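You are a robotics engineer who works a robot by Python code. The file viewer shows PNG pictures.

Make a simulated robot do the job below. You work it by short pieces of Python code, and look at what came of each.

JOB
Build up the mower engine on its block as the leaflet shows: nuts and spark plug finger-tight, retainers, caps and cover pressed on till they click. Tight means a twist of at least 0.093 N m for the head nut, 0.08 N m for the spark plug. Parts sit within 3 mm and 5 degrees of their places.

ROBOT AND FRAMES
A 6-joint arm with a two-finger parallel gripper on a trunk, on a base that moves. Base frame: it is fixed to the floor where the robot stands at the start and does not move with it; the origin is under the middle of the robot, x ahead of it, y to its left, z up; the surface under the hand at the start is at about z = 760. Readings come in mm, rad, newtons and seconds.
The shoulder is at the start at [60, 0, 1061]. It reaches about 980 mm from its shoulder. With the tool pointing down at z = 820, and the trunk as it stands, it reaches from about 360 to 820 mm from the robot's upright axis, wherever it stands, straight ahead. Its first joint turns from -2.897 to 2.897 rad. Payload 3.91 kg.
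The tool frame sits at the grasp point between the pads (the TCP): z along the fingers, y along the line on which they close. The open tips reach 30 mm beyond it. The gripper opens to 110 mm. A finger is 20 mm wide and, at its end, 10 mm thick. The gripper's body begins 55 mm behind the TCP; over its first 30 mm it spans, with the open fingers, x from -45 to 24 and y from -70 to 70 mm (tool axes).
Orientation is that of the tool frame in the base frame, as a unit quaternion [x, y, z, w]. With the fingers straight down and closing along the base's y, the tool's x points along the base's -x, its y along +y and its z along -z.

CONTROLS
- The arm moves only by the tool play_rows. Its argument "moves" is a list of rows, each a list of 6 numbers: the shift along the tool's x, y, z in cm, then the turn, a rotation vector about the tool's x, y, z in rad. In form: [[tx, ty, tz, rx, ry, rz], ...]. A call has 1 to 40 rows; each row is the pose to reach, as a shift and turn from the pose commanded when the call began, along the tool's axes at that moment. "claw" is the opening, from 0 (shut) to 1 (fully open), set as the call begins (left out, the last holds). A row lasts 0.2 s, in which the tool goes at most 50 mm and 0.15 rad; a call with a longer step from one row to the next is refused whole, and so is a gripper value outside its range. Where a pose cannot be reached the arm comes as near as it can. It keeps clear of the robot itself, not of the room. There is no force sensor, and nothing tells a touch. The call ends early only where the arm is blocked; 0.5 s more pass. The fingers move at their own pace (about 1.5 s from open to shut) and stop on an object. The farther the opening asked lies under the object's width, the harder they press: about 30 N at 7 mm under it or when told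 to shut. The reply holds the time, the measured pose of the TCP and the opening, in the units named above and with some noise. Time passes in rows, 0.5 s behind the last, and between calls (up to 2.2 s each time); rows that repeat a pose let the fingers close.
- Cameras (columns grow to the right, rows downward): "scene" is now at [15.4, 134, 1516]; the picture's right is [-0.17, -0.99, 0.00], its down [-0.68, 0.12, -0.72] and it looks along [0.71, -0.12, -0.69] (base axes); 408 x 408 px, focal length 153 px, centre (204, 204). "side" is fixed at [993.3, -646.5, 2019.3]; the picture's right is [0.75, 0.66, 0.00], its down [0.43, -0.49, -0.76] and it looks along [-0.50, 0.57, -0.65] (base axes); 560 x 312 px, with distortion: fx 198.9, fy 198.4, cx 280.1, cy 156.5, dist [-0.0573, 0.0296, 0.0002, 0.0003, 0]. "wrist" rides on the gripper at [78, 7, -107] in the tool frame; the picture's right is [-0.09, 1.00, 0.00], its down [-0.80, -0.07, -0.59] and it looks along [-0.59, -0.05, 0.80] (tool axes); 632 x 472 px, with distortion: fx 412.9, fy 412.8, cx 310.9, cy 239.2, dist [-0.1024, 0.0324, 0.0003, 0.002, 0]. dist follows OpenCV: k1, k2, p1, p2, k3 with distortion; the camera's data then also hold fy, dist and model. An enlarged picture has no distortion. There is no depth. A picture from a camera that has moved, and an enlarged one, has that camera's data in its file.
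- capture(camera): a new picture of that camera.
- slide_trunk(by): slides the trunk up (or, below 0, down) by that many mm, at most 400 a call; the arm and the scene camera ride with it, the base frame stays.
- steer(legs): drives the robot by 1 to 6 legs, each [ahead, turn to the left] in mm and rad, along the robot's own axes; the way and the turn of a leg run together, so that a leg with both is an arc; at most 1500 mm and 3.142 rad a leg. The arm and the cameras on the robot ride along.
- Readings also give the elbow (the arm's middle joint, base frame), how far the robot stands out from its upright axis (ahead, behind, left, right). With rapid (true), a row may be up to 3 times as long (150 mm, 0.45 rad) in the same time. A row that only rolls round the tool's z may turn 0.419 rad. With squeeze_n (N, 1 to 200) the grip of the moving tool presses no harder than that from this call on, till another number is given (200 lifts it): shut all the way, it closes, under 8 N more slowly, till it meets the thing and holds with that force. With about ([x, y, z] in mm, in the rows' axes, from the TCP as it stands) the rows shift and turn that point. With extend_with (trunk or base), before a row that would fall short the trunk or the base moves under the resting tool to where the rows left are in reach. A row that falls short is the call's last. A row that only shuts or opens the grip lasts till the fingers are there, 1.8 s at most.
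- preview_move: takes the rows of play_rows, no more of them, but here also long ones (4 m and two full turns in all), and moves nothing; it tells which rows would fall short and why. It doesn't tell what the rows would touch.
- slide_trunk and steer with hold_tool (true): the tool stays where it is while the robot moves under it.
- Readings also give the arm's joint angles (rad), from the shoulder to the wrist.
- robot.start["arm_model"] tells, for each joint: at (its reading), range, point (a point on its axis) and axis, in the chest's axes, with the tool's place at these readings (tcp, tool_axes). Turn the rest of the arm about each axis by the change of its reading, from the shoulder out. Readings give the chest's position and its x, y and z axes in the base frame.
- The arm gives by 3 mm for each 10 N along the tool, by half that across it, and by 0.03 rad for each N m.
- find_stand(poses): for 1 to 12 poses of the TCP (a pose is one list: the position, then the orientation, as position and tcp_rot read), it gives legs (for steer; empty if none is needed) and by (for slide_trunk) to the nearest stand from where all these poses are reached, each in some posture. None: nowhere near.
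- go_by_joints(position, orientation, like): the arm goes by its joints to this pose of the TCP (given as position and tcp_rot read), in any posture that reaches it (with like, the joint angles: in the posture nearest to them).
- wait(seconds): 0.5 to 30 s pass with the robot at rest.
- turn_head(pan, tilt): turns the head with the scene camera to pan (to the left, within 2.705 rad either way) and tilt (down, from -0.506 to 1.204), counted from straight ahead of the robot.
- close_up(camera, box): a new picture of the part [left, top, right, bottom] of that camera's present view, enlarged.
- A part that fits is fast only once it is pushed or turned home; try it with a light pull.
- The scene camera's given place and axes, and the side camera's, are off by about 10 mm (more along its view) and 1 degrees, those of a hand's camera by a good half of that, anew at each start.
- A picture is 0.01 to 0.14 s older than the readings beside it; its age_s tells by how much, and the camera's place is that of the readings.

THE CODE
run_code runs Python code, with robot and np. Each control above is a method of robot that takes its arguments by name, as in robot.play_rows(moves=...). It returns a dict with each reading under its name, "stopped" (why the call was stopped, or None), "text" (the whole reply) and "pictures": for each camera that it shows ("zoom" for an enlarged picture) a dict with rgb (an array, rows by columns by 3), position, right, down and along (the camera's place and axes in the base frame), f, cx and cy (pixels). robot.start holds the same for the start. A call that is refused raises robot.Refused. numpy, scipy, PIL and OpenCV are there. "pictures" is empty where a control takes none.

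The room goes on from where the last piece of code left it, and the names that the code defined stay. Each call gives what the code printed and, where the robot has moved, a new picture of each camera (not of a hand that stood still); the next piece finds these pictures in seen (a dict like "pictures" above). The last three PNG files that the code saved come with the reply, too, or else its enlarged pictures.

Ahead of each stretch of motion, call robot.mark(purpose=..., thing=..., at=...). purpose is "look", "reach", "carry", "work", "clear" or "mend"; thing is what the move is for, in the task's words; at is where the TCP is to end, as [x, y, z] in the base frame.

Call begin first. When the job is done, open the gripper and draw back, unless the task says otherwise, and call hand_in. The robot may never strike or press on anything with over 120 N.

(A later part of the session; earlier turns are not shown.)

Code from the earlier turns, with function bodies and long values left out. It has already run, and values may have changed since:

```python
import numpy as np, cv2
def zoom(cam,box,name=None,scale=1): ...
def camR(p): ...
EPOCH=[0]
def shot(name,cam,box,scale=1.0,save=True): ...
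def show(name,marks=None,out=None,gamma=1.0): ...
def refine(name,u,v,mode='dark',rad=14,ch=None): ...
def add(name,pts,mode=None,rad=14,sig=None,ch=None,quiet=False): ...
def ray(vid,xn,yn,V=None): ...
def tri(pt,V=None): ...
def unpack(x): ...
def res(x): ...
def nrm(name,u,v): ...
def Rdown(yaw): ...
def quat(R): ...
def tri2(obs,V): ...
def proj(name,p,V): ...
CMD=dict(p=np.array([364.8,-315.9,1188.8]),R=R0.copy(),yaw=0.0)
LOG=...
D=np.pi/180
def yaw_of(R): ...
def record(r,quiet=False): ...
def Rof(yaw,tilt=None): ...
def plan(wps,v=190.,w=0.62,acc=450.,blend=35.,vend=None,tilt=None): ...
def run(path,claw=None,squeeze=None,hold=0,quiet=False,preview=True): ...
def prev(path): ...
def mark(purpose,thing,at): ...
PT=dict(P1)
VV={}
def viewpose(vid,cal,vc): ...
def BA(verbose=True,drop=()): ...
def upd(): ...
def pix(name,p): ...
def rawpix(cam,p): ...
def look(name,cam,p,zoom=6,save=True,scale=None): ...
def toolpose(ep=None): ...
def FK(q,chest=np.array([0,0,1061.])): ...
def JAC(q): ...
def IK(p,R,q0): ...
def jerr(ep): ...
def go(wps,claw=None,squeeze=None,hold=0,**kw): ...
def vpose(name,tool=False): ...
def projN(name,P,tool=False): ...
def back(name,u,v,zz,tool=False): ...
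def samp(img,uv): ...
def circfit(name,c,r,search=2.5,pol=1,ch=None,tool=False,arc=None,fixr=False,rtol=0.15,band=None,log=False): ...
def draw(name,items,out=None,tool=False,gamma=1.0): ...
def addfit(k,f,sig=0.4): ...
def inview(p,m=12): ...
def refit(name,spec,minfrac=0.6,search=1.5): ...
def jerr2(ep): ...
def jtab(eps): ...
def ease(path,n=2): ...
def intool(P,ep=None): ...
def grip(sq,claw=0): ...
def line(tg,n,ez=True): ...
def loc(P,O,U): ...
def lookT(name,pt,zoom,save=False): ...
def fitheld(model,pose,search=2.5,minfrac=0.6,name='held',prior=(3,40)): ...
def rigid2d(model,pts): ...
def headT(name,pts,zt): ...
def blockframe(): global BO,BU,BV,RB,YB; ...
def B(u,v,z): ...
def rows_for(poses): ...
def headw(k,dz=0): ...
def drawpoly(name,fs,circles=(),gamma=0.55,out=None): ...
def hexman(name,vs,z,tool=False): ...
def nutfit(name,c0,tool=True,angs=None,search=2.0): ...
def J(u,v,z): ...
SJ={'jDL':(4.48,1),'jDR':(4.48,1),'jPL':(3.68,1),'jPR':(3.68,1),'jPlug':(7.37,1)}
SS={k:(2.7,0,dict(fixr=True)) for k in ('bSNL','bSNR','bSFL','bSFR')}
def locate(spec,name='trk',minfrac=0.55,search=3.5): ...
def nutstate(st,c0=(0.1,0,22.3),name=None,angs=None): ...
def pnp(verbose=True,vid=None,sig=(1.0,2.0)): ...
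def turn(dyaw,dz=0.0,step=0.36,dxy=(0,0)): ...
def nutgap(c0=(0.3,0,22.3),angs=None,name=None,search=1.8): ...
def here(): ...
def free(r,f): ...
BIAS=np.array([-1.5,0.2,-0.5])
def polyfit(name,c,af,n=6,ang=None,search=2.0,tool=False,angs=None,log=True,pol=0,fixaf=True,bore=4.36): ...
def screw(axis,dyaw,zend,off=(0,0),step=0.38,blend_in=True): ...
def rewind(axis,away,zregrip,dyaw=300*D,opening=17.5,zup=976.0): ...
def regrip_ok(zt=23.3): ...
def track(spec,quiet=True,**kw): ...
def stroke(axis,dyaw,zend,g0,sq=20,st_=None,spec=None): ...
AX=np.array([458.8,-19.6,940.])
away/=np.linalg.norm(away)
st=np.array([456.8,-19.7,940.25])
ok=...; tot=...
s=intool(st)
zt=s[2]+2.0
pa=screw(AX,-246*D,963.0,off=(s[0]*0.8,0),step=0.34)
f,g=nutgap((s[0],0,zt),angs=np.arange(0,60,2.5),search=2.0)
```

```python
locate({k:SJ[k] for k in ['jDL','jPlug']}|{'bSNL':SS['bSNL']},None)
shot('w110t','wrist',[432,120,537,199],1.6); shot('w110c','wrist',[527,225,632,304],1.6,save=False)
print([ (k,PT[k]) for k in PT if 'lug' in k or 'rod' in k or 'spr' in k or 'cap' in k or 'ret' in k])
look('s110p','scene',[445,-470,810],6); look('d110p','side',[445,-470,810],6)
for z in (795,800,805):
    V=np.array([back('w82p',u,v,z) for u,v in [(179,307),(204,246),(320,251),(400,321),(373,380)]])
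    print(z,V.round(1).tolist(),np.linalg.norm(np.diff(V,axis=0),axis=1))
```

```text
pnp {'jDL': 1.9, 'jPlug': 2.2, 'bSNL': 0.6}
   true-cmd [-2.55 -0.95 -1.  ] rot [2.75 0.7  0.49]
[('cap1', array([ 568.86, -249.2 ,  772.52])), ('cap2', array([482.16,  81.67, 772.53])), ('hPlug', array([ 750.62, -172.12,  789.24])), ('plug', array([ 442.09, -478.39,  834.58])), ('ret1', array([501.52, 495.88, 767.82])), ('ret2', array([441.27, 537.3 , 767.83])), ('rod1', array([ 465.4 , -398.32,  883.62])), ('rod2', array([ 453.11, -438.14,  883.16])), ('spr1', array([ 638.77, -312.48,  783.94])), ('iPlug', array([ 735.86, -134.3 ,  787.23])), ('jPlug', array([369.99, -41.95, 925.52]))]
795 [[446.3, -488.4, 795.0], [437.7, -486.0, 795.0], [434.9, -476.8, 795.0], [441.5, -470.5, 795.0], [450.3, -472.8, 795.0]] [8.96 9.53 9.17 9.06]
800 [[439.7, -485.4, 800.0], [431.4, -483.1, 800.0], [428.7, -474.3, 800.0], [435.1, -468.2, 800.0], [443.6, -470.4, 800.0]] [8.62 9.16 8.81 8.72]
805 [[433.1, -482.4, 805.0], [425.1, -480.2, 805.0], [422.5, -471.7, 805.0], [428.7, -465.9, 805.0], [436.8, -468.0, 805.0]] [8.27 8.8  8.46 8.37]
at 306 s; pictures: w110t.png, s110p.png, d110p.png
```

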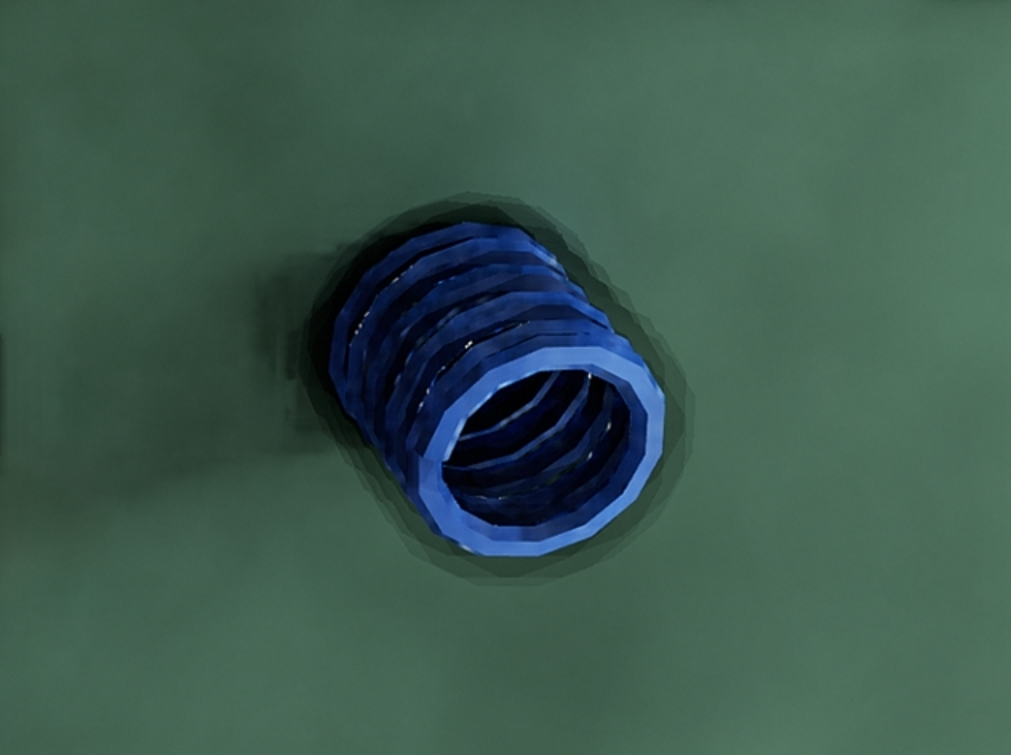

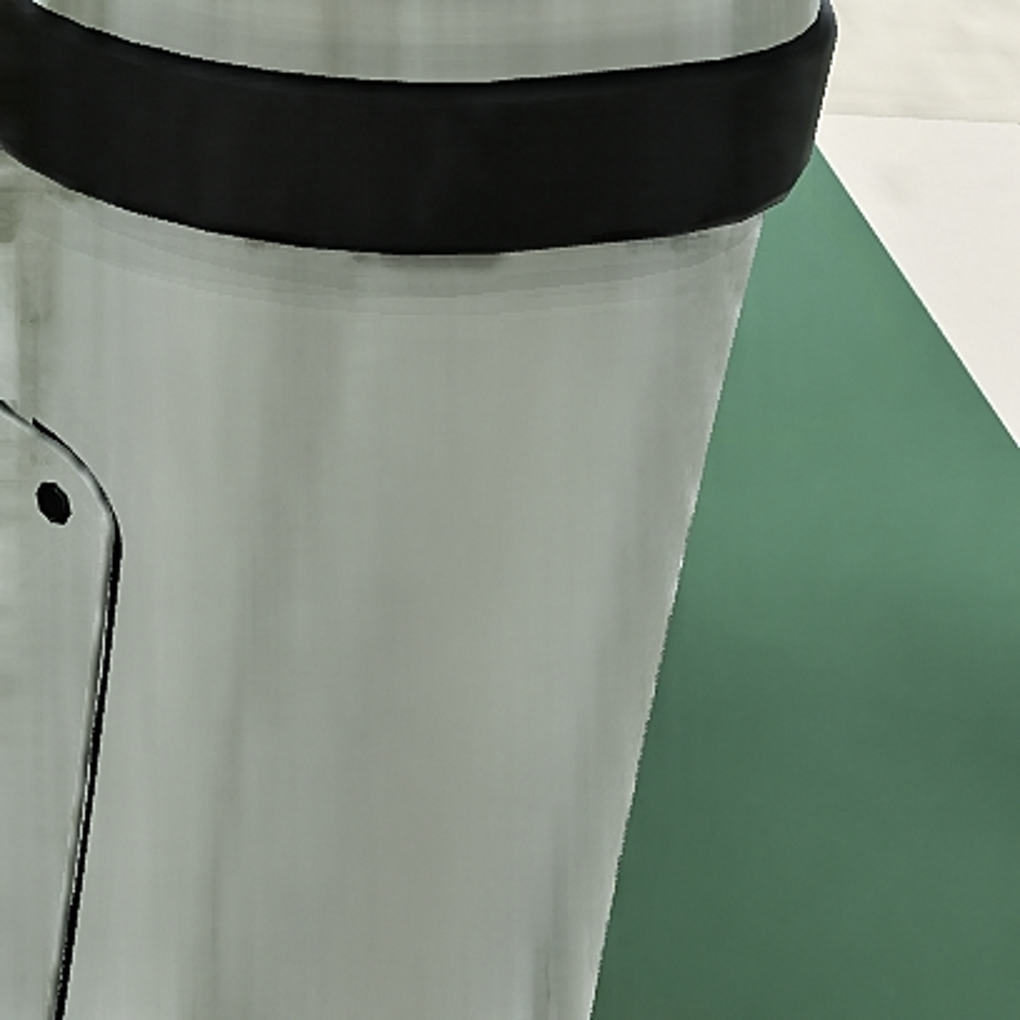

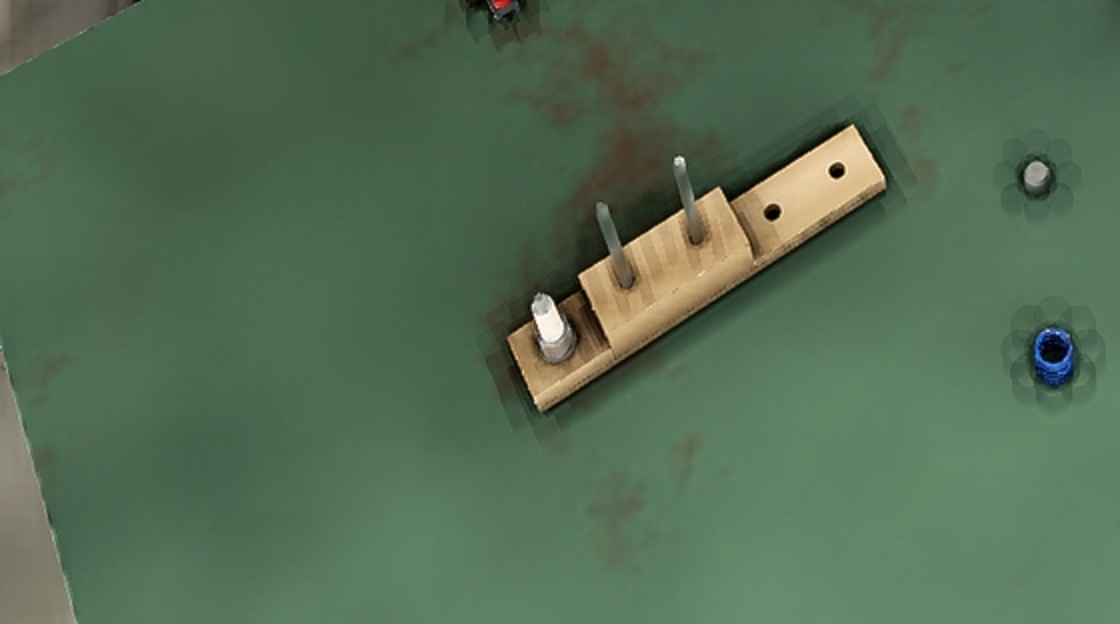

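```python
def zat(name,u,v,xy,tool=False):
    vp=vpose(name,tool); d=vp['R']@nrm(name,u,v); k=(np.array(xy[:2])-vp['pos'][:2])@d[:2]/(d[:2]@d[:2]); p=vp['pos']+k*d; return p
V=np.array([back('w82p',u,v,795.5) for u,v in [(179,307),(204,246),(320,251),(400,321),(373,380)]])
from scipy.optimize import least_squares
def hx(x): 
    a=x[3]-np.arange(5)*np.pi/3; return (V[:,:2]-np.c_[x[0]+x[2]*np.cos(a),x[1]+x[2]*np.sin(a)]).ravel()
s=least_squares(hx,[442,-479,9.2,-67*D]); print(s.x,s.x[3]/D,s.fun.round(2))
pc=s.x[:2]
for k,(u,v),xy in [('hexbot1',(279,150),V[1]),('hexbot2',(387,156),V[2]),('hexbot3',(464,226),V[3]),('certop',(78,603),pc),('top',(12,714),pc),('flange',(363,215),pc)]:
    print(k,zat('w82p',u,v,xy))
for z,c0,r0 in [(826,(78,603),5.5)]:
    print(np.linalg.norm(back('w82p',2,585,z)-back('w82p',152,625,z)))
print('spr2',tri2([('w110t',538,450),('w81t',0,0)],VV) if 0 else back('w110t',538,450,784))
show('w81t')
```

```text
[ 443.28 -479.09    9.19   -1.3 ] -74.67474692106437 [-0.07 -0.1   0.21 -0.05 -0.1   0.17  0.05 -0.06 -0.09  0.04]
hexbot1 [ 436.97 -485.81  783.62]
hexbot2 [ 434.2  -476.8   783.81]
hexbot3 [ 440.9  -470.3   783.77]
certop [ 443.25 -479.16  825.11]
top [ 443.56 -478.4   834.18]
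flange [ 443.26 -479.13  783.22]
10.138493038578222
spr2 [ 538.61 -130.97  784.  ]
at 306 s; pictures: w81t.png
```

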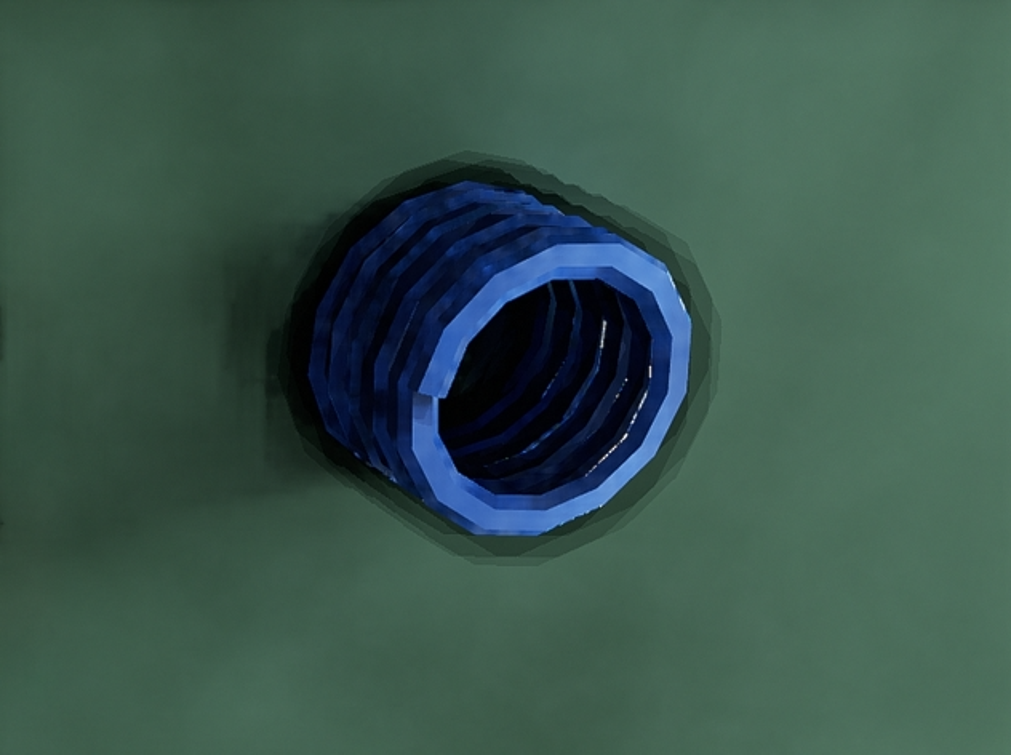

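```python
PT['spr2']=np.array([538.6,-131.0,784.]); print(back('w81t',550,387,784))
c=CMD['p'].copy(); tg=np.array([442.6,-478.7,876])-BIAS; y=45.3*D
pa=[here()]+ease(plan([([c[0],c[1],1045],None),([tg[0]-8,tg[1]+5,985],40*D),(tg,y)],blend=[25,35],w=0.70,v=210),3)
t_=prev(pa); print(len(pa),t_); assert 'every row' in t_
for p_,y_,t_ in pa[-13:]: print(p_,round(y_/D))
mark('reach','spark plug',tg)
r=run(pa,claw=18.5,hold=1)
look('w111p','wrist',[442.6,-478.7,812],3.5)
```

```text
[ 539.46 -131.05  784.  ]
30 every row is in reach
[ 442.39 -346.73 1001.82] -3
[ 441.25 -369.8   998.77] 5
[ 440.11 -392.87  995.72] 13
[ 438.97 -415.94  992.67] 21
[ 437.83 -439.01  989.61] 28
[ 437.12 -461.54  981.29] 36
[ 438.78 -475.58  948.64] 42
[ 441.64 -477.37  909.8 ] 44
[ 443.3  -478.34  887.4 ] 45
[ 443.91 -478.83  879.1 ] 45
[ 444.07 -478.9   876.84] 45
[ 444.1  -478.9   876.51] 45
[ 444.1 -478.9  876.5] 45
ep 111 t 313.2 stopped None cmd [ 444.1 -478.9  876.5] yaw 45.3 | read-cmd [-0.5  0.   0.3] rot mrad [ 0.31  4.46 -2.13] w 18.2
     cam-derived [-0.3  -1.08  0.82] [-0.34  4.47 -2.23] q [ 0.89  0.82  0.    1.5  -0.01  0.82 -1.68] chest [  -0.8   -1.3 1061.6]
at 313 s; pictures: scene, wrist, side, w111p.png
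```

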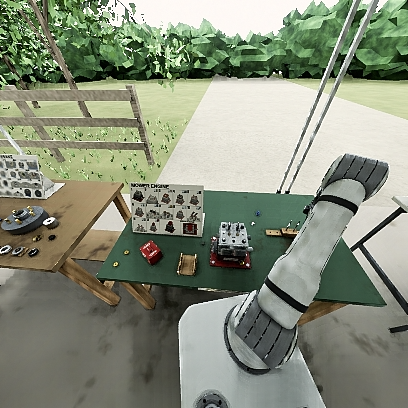

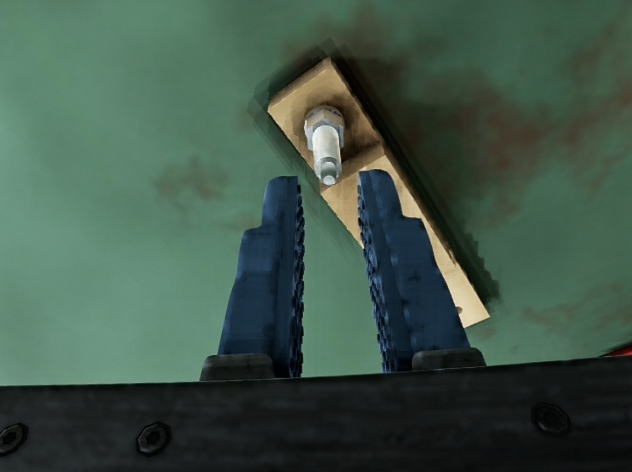

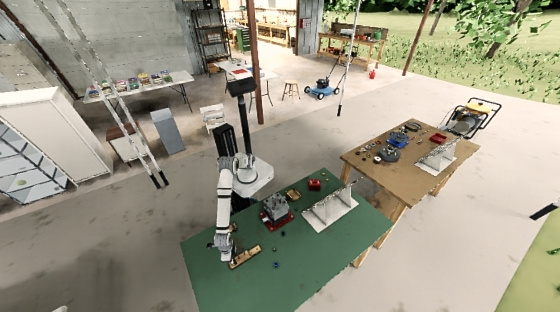

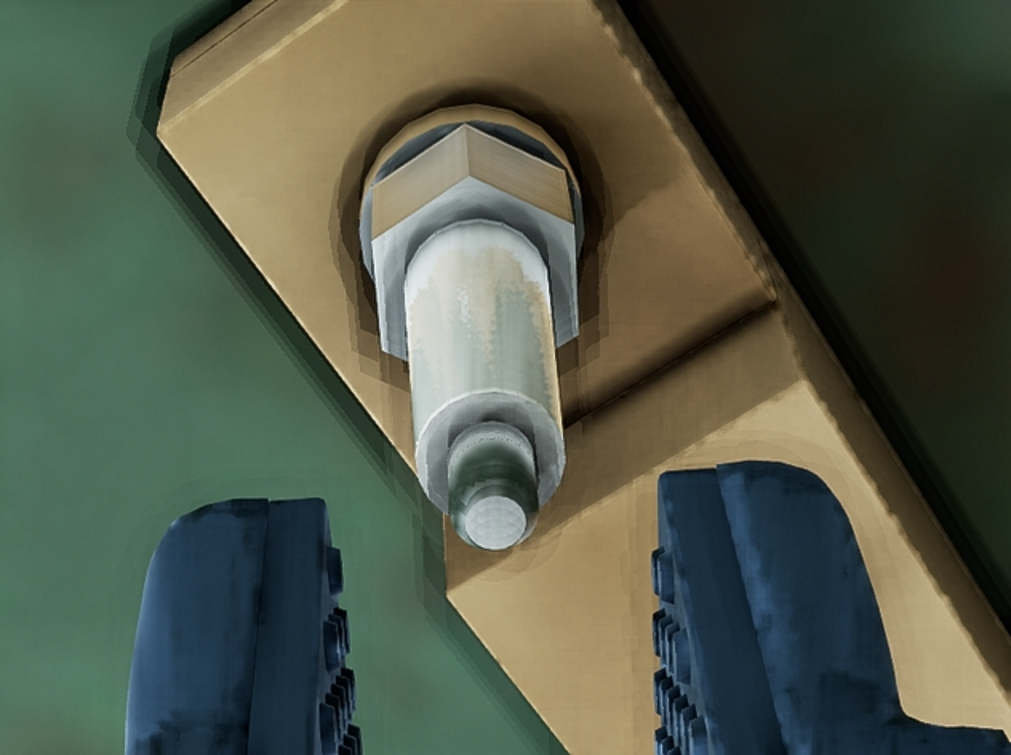

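```python
vs=[(382,351),(373,240),(470,175),(574,224),(579,335)]
def hexfit5(name,vs,z,tool=True,sgn=None):
    V=np.array([back(name,u,v,z,tool) for u,v in vs]); c=V.mean(0); a0=np.arctan2(*(V[0]-c)[1::-1])
    best=None
    for sg in (1,-1):
        s=least_squares(lambda x:(V[:,:2]-np.c_[x[0]+x[2]*np.cos(x[3]+sg*np.arange(len(V))*np.pi/3),x[1]+x[2]*np.sin(x[3]+sg*np.arange(len(V))*np.pi/3)]).ravel(),[c[0],c[1],9,a0])
        if best is None or s.cost<best.cost: best=s
    x=best.x; return np.array([x[0],x[1],z]),x[2]*np.sqrt(3),(x[3]/D+30)%60
for z in (79,81,83): print(hexfit5('w111p',vs,z))
for nm,(u,v),z,r0 in [('cer',(490,457),51.5,5.1),('top',(496,522),42.5,2.0)]:
    f=circfit('w111p',back('w111p',u,v,z,True),r0,search=0.5,pol=0,tool=True); print(nm,f['c'],f['r'],f['frac'])
print(tri2([('w111p',496,522),('w82p',12,714)],VV),tri2([('w111p',490,457),('w82p',78,603)],VV),tri2([('w111p',470,175),('w82p',204,246)],VV))
look('d111p','side',[450,-450,880],6)
```

```text
(array([ 1.55,  0.08, 79.  ]), np.float64(15.762071043474819), np.float64(30.033948097935962))
(array([ 0.7 ,  0.09, 81.  ]), np.float64(15.948977297997617), np.float64(30.03394809922183))
(array([-0.15,  0.09, 83.  ]), np.float64(16.135883552951473), np.float64(30.033948099011454))
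cer [ 0.59  0.14 51.5 ] 5.164998885882612 0.575
top [ 0.68  0.14 42.5 ] 1.994213402025649 0.8666666666666667
Traceback (most recent call last):
  File "code122", line 12, in <module>
    print(tri2([('w111p',496,522),('w82p',12,714)],VV),tri2([('w111p',490,457),('w82p',78,603)],VV),tri2([('w111p',470,175),('w82p',204,246)],VV))
          ~~~~^^^^^^^^^^^^^^^^^^^^^^^^^^^^^^^^^^^^^^^^
  File "code13", line 5, in tri2
    n=nrm(nm,u,v); o,d=ray(Z[nm]['vid'],n[0],n[1],V); M=np.eye(3)-np.outer(d,d); A+=M; b+=M@o; L.append((M,o))
                       ~~~^^^^^^^^^^^^^^^^^^^^^^^^^^
  File "code10", line 57, in ray
    v=(V or VIEWS)[vid]; d=v['R']@np.array([xn,yn,1.]); return v['pos'],d/np.linalg.norm(d)
      ~~~~~~~~~~~~^^^^^
KeyError: ('wrist', 111)
at 313 s; pictures: none, as the robot has not moved
```

```python
upd(); look('d111p','side',[450,-450,880],6,save=False)
tg=CMD['p']+CMD['R']@np.array([0.45,0.1,38.5])
mark('reach','spark plug',tg)
r=run(ease(plan([(tg,None)],v=110),2))
r=grip(25); upd()
lookT('w113p',[0,0,25],3.5,True); look('d113p','side',[450,-450,860],6)
```

```text
ep 112 t 314.4 stopped None cmd [ 443.71 -479.15  838.  ] yaw 45.3 | read-cmd [0.09 0.75 0.7 ] rot mrad [ 0.31  4.46 -2.13] w 18.2
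     cam-derived [-1.92 -1.92 -0.11] [-1.5   3.98 -4.9 ] q [ 0.9   0.88  0.    1.5  -0.01  0.76 -1.68] chest [  -0.8   -1.2 1061.6]
ep 113 t 315.2 stopped None cmd [ 443.71 -479.15  838.  ] yaw 45.3 | read-cmd [-0.01  0.55  0.5 ] rot mrad [-0.77  1.85 -0.28] w 9.9
     cam-derived [-2.01 -2.04 -0.25] [-2.68  1.97 -4.86] q [ 0.9   0.88  0.    1.5  -0.01  0.76 -1.68] chest [  -0.9   -1.2 1061.6]
at 315 s; pictures: scene, wrist, side, w113p.png, d113p.png
```

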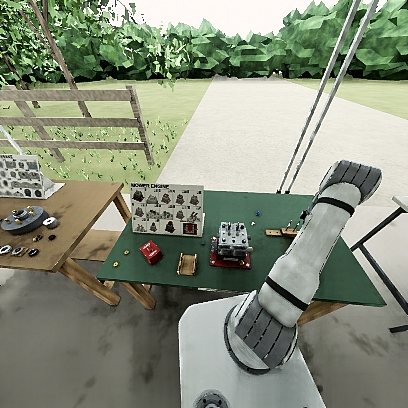

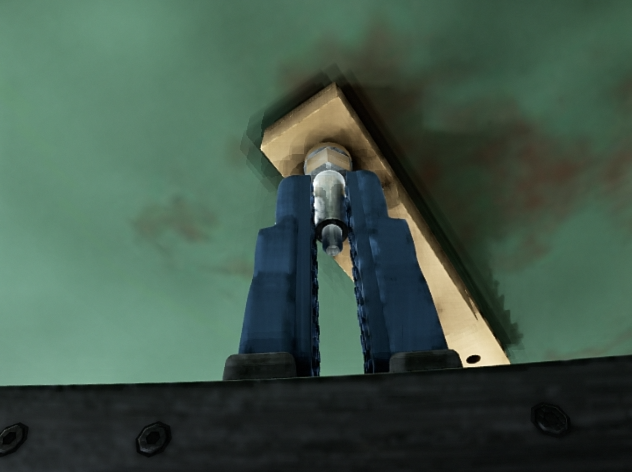

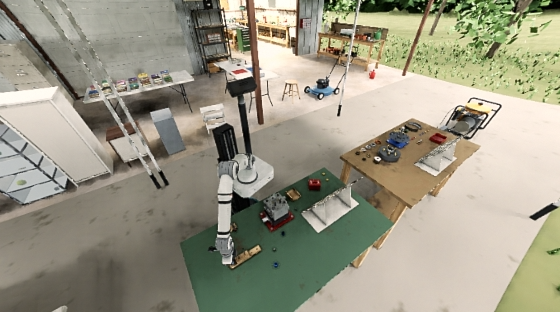

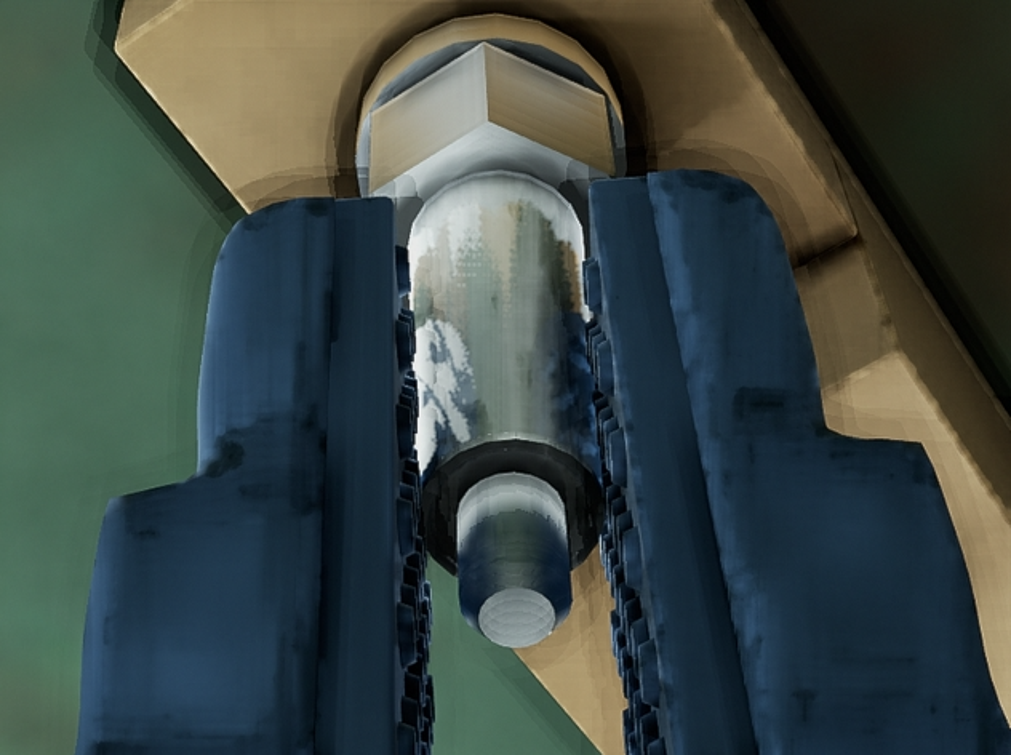

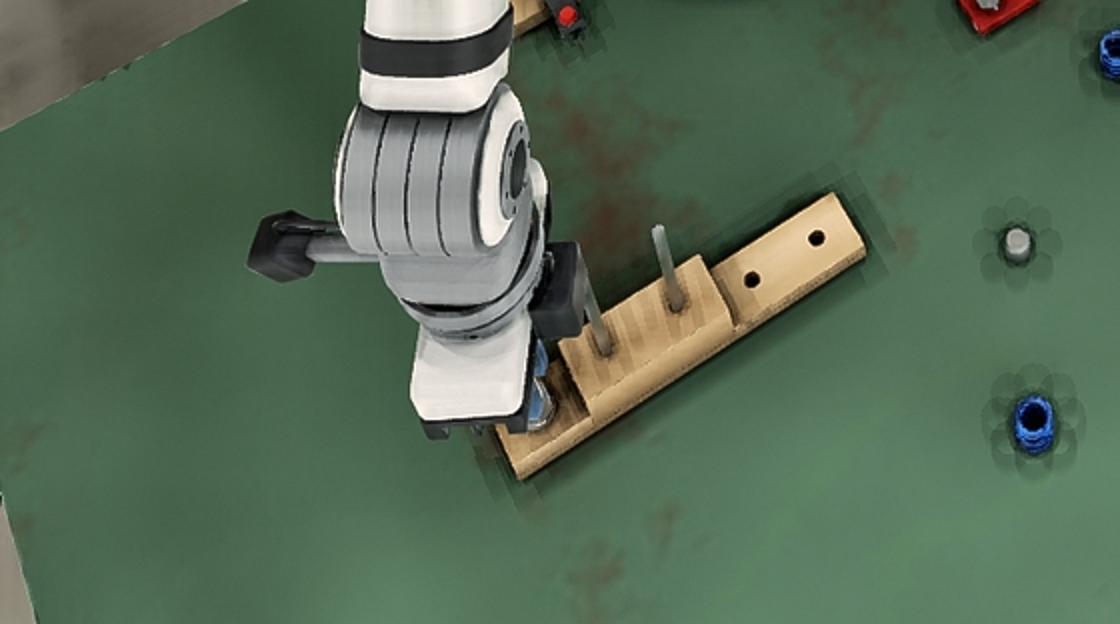

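```python
ph=PT['jPlug'].copy(); y=161*D; c=CMD['p'].copy()
tg=ph+np.array([0,0,84])-BIAS
pa=ease(plan([([c[0],c[1],905],None),([395,-400,1000],62*D),([tg[0]-4,tg[1]-25,1050],y-3*D),([tg[0],tg[1],1036],y),(tg,y)],blend=[22,70,25,8],w=0.70,v=200),3)
t_=prev(pa); print(len(pa),t_); assert 'every row' in t_
for p_,y_,t_ in pa[:9]: print(p_,round(y_/D))
mark('carry','spark plug',tg)
r=run(pa,hold=1); upd()
o=locate({k:SJ[k] for k in ['jDL','jDR','jPL','jPR']}|{k:SS[k] for k in ['bSNL','bSNR']},'w114j'); print(intool(ph))
lookT('w114p',[0,0,45],3.2,True); look('d114p','side',ph+[0,0,30],6)
```

```text
23 every row is in reach
[ 443.71 -479.15  846.94] 45
[ 443.71 -479.15  873.76] 45
[ 438.73 -471.06  911.2 ] 47
[ 425.1  -448.91  941.3 ] 52
[ 410.81 -424.27  969.15] 57
[ 400.04 -393.7   989.98] 65
[ 393.72 -364.03 1002.06] 73
[ 389.88 -335.56 1009.28] 81
[ 387.37 -307.74 1013.86] 89
ep 114 t 320.1 stopped None cmd [ 371.49  -42.15 1010.02] yaw 161.0 | read-cmd [-1.19  1.45 -0.12] rot mrad [ 0.  0. -0.] w 9.9
     cam-derived [-3.34  0.81  1.52] [ 0.27 -2.24  2.68] q [ 0.13 -0.01  0.    2.4   0.    0.75 -2.94] chest [  -0.8   -1.2 1061.6]
pnp {'jDL': 0.9, 'jDR': 6.1, 'bSNL': 1.7, 'bSNR': 4.3}
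   true-cmd [-3.12  0.42  0.01] rot [-0.58 -2.03 -3.17]
[ 1.43 -0.32 84.51]
at 320 s; pictures: scene, wrist, side, w114j.png, w114p.png, d114p.png
```

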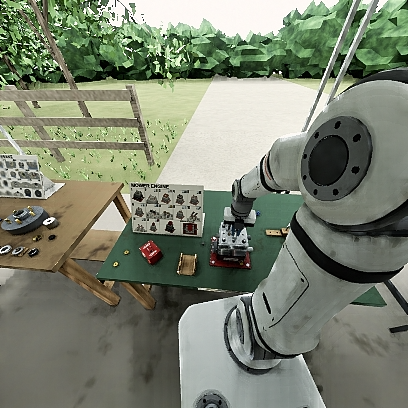

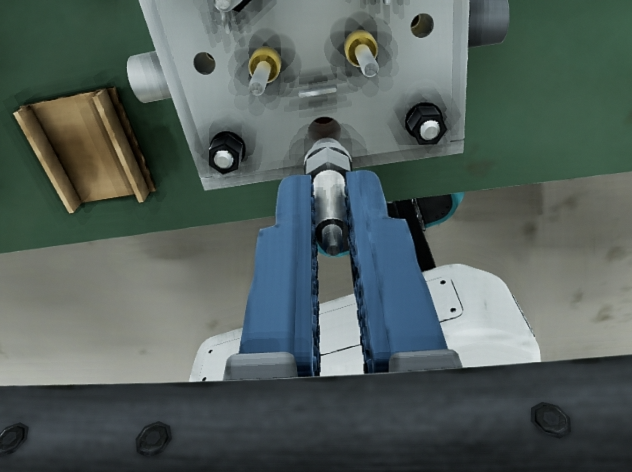

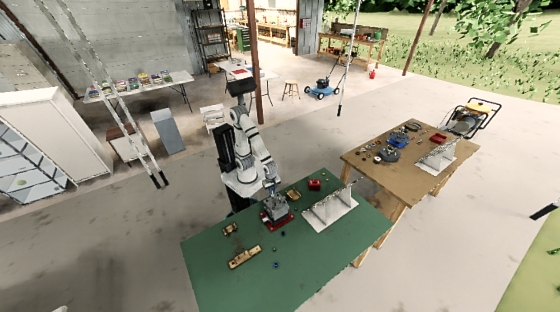

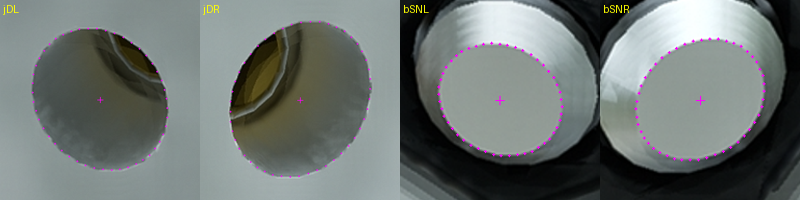

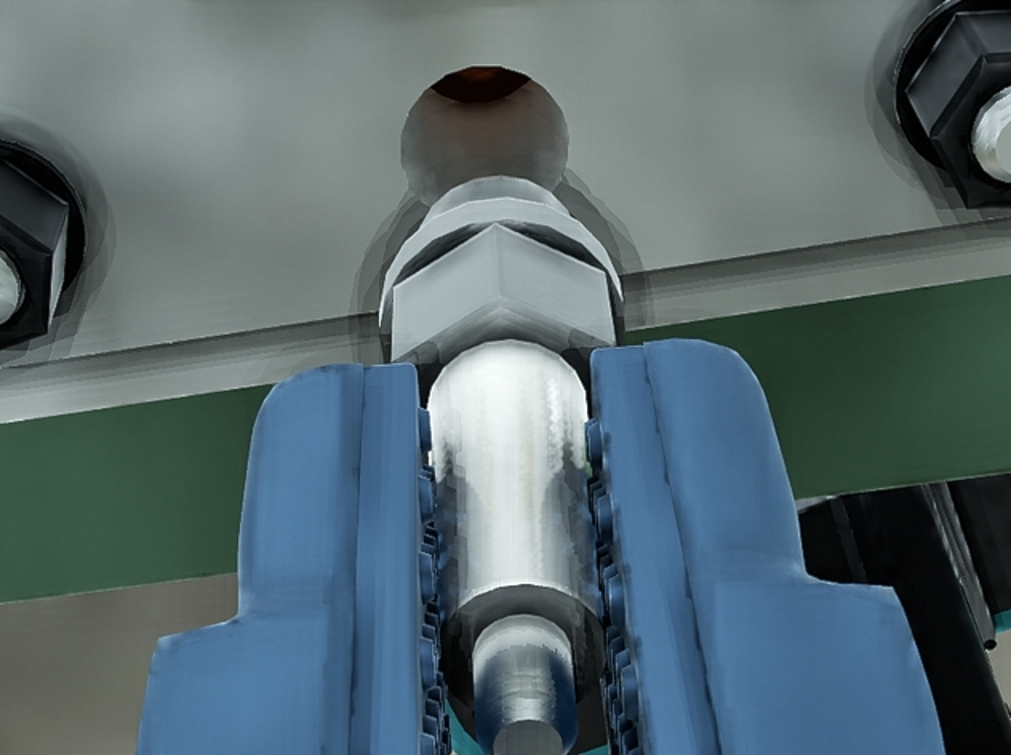

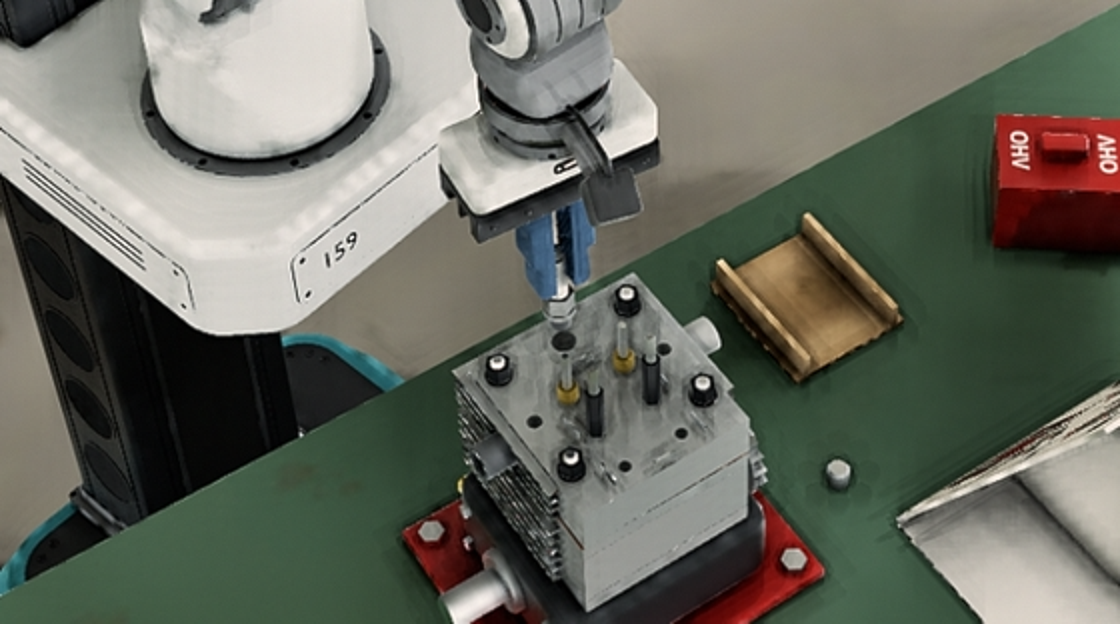

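```python
lookT('w114q',[3,0,68],6,True); lookT('w114t',[0,0,12],6,False)
h=circfit('w114q',intool(ph),7.37,search=1.5,pol=0,tool=True,arc=(-110,110)); print('hole',h['c'],h['r'],h['frac'])
t=circfit('w114t',(0.5,0,4.2),2.0,search=1.5,pol=0,tool=True); print('top',t['c'],t['r'],t['frac'])
cf=circfit('w114t',(0.5,0,13.3),5.16,search=1.0,pol=0,tool=True,arc=(-70,70),fixr=True); print('cer',cf['c'],cf['r'],cf['frac'])
print(hexfit5('w114p',[(394,290),(497,223),(607,272)],54.7), hexfit5('w113p',[(371,114),(485,42),(605,95)],54.7))
print(back('w114p',499,305,43,True),back('w114p',497,223,54.7,True),back('w113p',488,121,43,True),back('w113p',485,42,54.7,True))
draw('w114q',[h]); draw('w114t',[t,cf])
```

```text
hole [ 1.79 -0.16 84.51] 7.3294852661016785 0.7444444444444445
top [ 1.91 -0.06  4.2 ] 1.463897188715753 0.48333333333333334
cer [-0.57  0.91 13.3 ] 5.16 0.3
(array([-1.23,  0.3 , 54.7 ]), np.float64(16.159133827559625), np.float64(29.629067010173188)) (array([-1.17,  0.3 , 54.7 ]), np.float64(16.097396055213324), np.float64(29.87729412637139))
[ 7.26 -0.02 43.  ] [ 8.13  0.29 54.7 ] [ 8.01  0.13 43.  ] [ 8.1   0.34 54.7 ]
at 320 s; pictures: w114q.png, w114t.png
```

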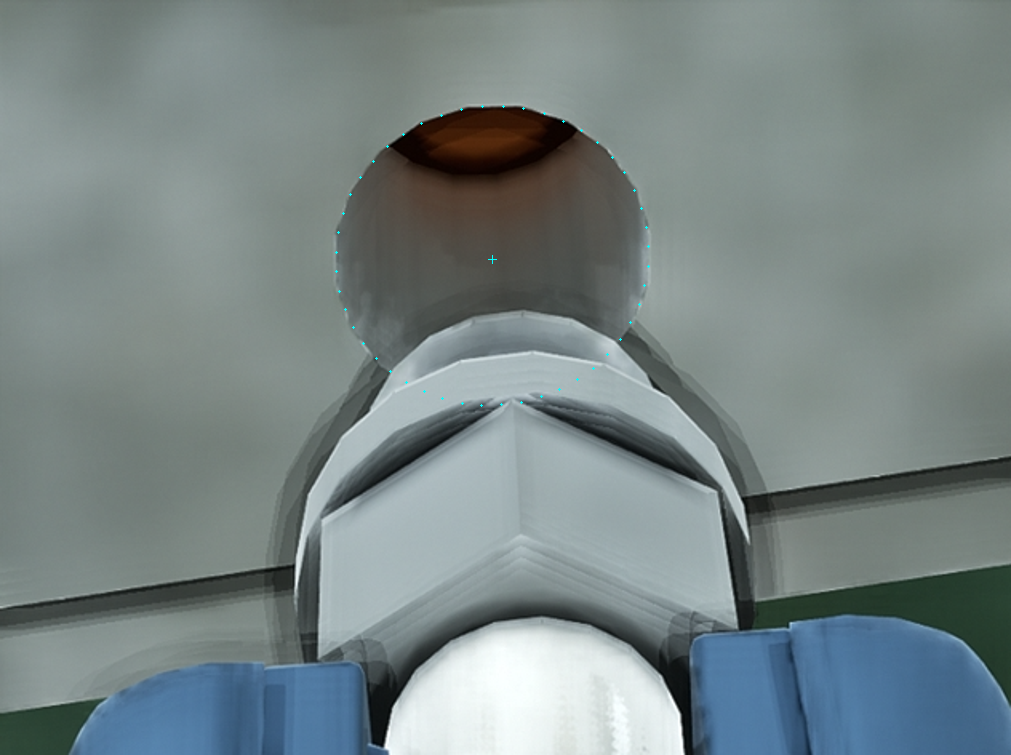

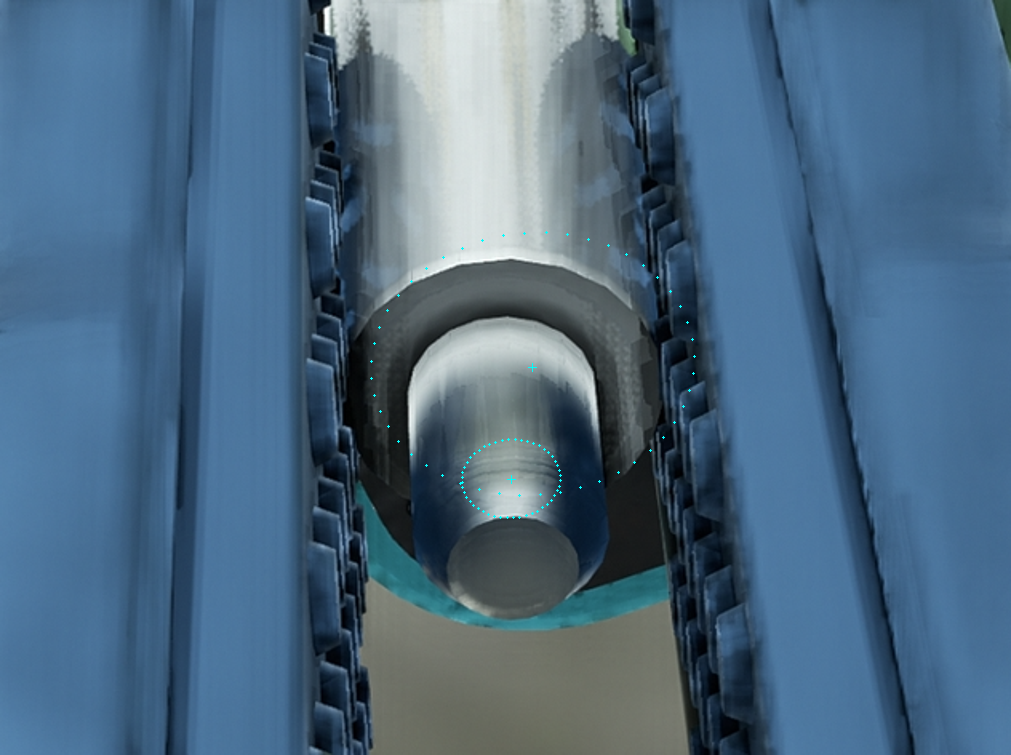

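```python
print('pre-grip bottom', [hexfit5('w111p',[(372,188),(465,123),(565,170)],z) for z in (91,93,95)])
for z in (52,53,54,55): print(hexfit5('w114q',[(322,520),(514,400),(719,490)],z))
for z in (41,42,43): print(z,back('w114q',520,535,z,True))
for z in (2,3,4,5):
    t=circfit('w114t',back('w114t',514,567,z,True),1.95,search=0.2,pol=0,tool=True); print('top',t['c'],t['r'],t['frac'])
for z in (11,12,13): print(z,back('w114t',505,259,z,True))
for z in (66,68,70,72):
    P=np.array([back('w114q',u,v,z,True) for u,v in [(396,368),(431,337),(476,317),(524,311),(572,319),(620,340),(649,378)]])
    s=least_squares(lambda x:np.hypot(P[:,0]-x[0],P[:,1]-x[1])-x[2],[0,0,7]); print(z,s.x)
```

```text
pre-grip bottom [(array([ 1.36,  0.07, 91.  ]), np.float64(15.835519860980122), np.float64(29.44056753358207)), (array([ 0.56,  0.08, 93.  ]), np.float64(16.010824519975596), np.float64(29.440567532732814)), (array([-0.23,  0.09, 95.  ]), np.float64(16.186129179428658), np.float64(29.44056753552035))]
(array([ 0.28,  0.2 , 52.  ]), np.float64(15.754195676991042), np.float64(30.12045172760501))
(array([-0.23,  0.21, 53.  ]), np.float64(15.865404757912442), np.float64(30.12045172741484))
(array([-0.75,  0.21, 54.  ]), np.float64(15.976613838978505), np.float64(30.120451727317096))
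(array([-1.26,  0.22, 55.  ]), np.float64(16.087822919076807), np.float64(30.120451729720294))
41 [ 8.97  0.07 41.  ]
42 [ 8.48  0.07 42.  ]
43 [ 7.98  0.08 43.  ]
top [ 0.24 -0.19  2.  ] 1.95212265407421 0.8583333333333333
top [-0.56 -0.19  3.  ] 1.9733197840402488 0.8583333333333333
top [-1.35 -0.18  4.  ] 1.9948205182092882 0.8666666666666667
top [-2.15 -0.18  5.  ] 2.0160779314277897 0.8666666666666667
11 [ 5.22  0.22 11.  ]
12 [ 4.55  0.23 12.  ]
13 [ 3.87  0.24 13.  ]
66 [0.39 0.33 6.67]
68 [-0.55  0.34  6.75]
70 [-1.48  0.35  6.84]
72 [-2.42  0.36  6.92]
at 320 s; pictures: none, as the robot has not moved
```

```python
PL=np.array([-0.8,0.33,68.5])
d=CMD['R']@np.array([2.2,-0.45,13.0])
mark('carry','spark plug',CMD['p']+d)
r=run(line(CMD['p']+d,4),hold=1); upd()
locate({k:SJ[k] for k in ['jDL','jDR']}|{k:SS[k] for k in ['bSNL']},None); print(intool(ph))
lookT('w115q',[3,0,62],6,False)
h=circfit('w115q',intool(ph),7.35,search=1.0,pol=0,tool=True,arc=(-50,50),fixr=True); print('hole',h['c'],h['r'],h['frac'])
draw('w115q',[h,(PL,6.75,True)])
```

```text
ep 115 t 321.4 stopped None cmd [373.71 -42.44 997.02] yaw 161.0 | read-cmd [ 0.39  0.54 -1.02] rot mrad [ 0.  0. -0.] w 9.9
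     cam-derived [-1.68  0.25 -0.44] [-0.02 -0.25  2.92] q [ 0.13  0.03  0.    2.41  0.    0.7  -2.94] chest [  -0.7   -1.2 1061.6]
pnp {'jDL': 0.7, 'jDR': 1.3, 'bSNL': 0.5}
   true-cmd [-1.61  0.34 -0.98] rot [-1.65  0.14 -8.05]
[-2.07  0.45 70.52]
hole [-2.29  0.22 70.52] 7.35 0.8666666666666667
at 321 s; pictures: scene, wrist, side, w115q.png
```

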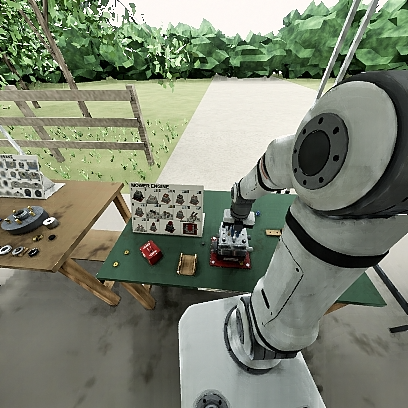

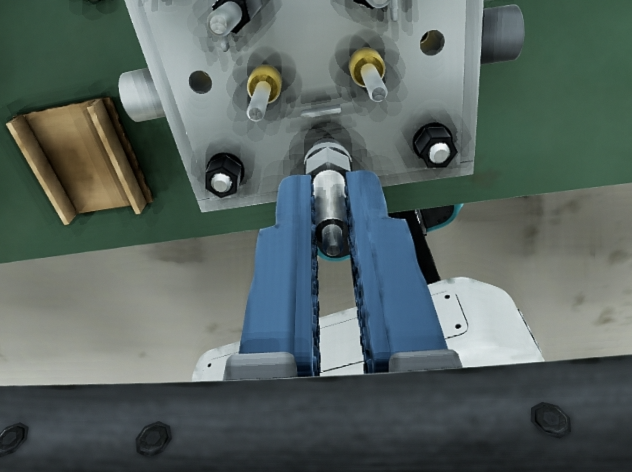

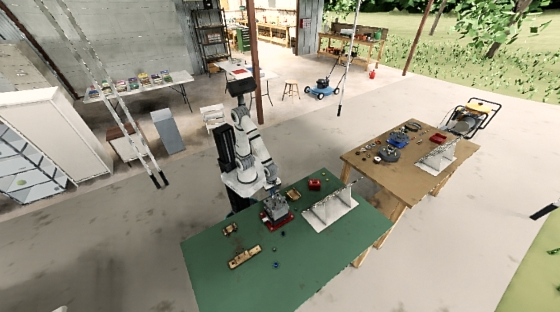

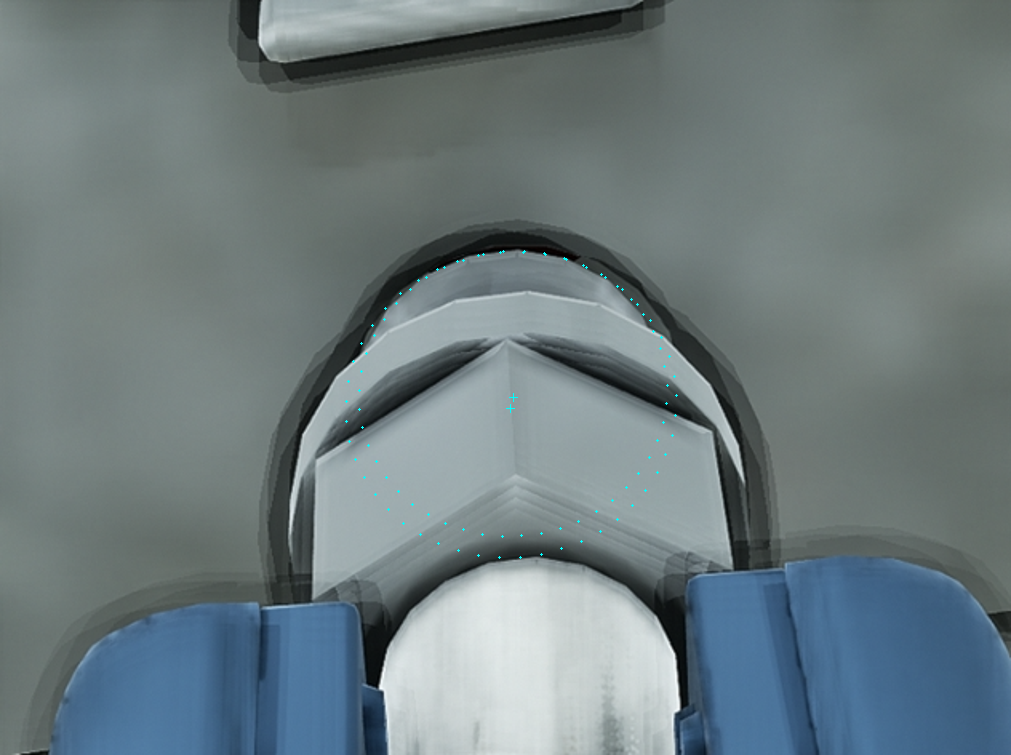

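```python
d=CMD['R']@np.array([-1.0,0.15,0]); c=CMD['p'].copy(); tl=CMD['tilt']
tg=c+d; tg[2]=c[2]-7.6
mark('work','spark plug',tg)
pa=[(c+d*a+np.array([0,0,(tg[2]-c[2])*b]),CMD['yaw'],tl) for a,b in [(1,0.0),(1,0.12),(1,0.3),(1,0.55),(1,0.8),(1,1)]]
r=run(pa,hold=1); upd()
SPP={k:SJ[k] for k in ['jDL','jDR']}|{k:SS[k] for k in ['bSNL']}
locate(SPP,None); print(intool(ph))
lookT('w116q',[3,0,55],6,False); lookT('w116t',[0,0,12],6,False)
t=circfit('w116t',(-1.1,-0.19,3.7),1.99,search=1.0,pol=0,tool=True,fixr=True); print('top',t['c'],t['r'],t['frac'])
draw('w116q',[(intool(ph),7.35,True),(PL,6.75,True)])
```

```text
ep 116 t 322.8 stopped None cmd [372.72 -42.26 989.42] yaw 161.0 | read-cmd [-0.52  0.56  0.48] rot mrad [0.   0.   1.97] w 9.9
     cam-derived [-2.38 -0.2   0.46] [ 0.68 -3.33  3.58] q [ 0.13  0.04  0.    2.42 -0.    0.68 -2.95] chest [  -0.9   -1.2 1061.6]
pnp {'jDL': 0.6, 'jDR': 1.1, 'bSNL': 0.7}
   true-cmd [-2.03 -0.   -0.06] rot [-0.94 -3.01 -8.08]
[-0.97 -0.05 63.84]
top [-0.77 -0.02  3.7 ] 1.99 0.8
at 323 s; pictures: scene, wrist, side, w116q.png
```

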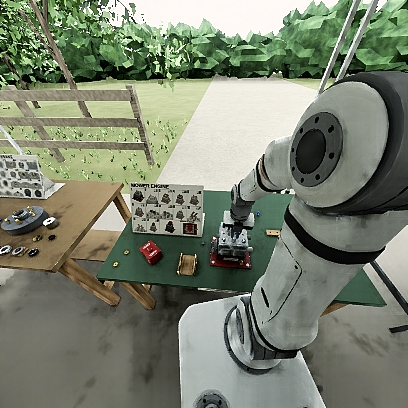

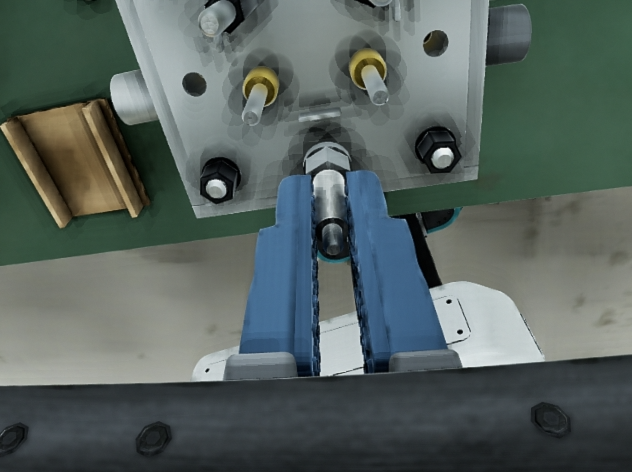

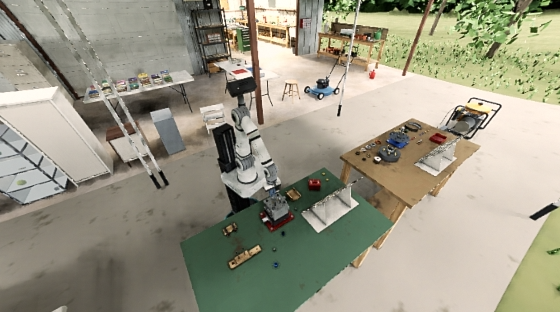

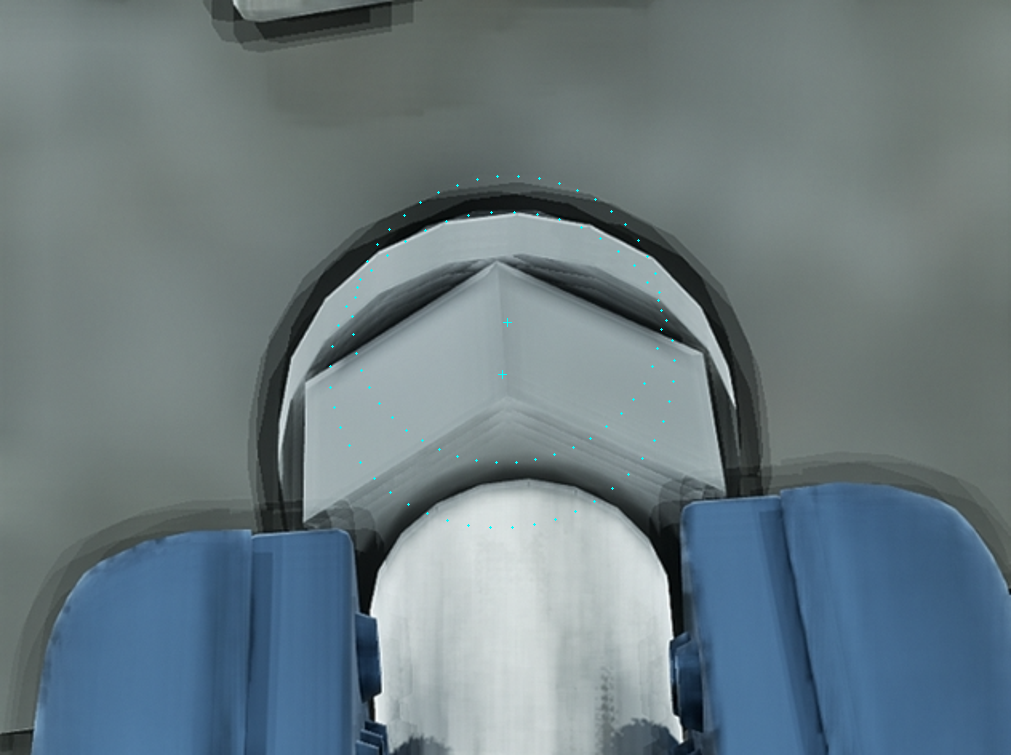

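```python
r=run(line(CMD['p']-[0,0,3.2],3),hold=1); upd()
locate(SPP,None); print(intool(ph))
lookT('w117t',[0,0,12],6,False)
t=circfit('w117t',(-1.1,-0.19,3.7),1.99,search=1.0,pol=0,tool=True,fixr=True); print('top',t['c'],t['r'],t['frac'])
```

```text
ep 117 t 323.7 stopped None cmd [372.72 -42.26 986.22] yaw 161.0 | read-cmd [-0.62  0.46  3.58] rot mrad [-2.3  -1.64 -0.  ] w 9.9
     cam-derived [-2.36 -0.24  3.7 ] [ 0.7  -4.16  2.75] q [ 0.13  0.04  0.    2.42  0.    0.68 -2.95] chest [  -0.9    0.3 1059.3]
pnp {'jDL': 0.6, 'jDR': 1.2, 'bSNL': 0.6}
   true-cmd [-2.05 -0.03  3.13] rot [-0.87 -3.86 -8.4 ]
[-1.01 -0.07 63.83]
top [-0.74 -0.02  3.7 ] 1.99 0.8
at 324 s; pictures: scene, wrist, side, 1003_zoom.png, 1004_zoom.png, 1005_zoom.png
```

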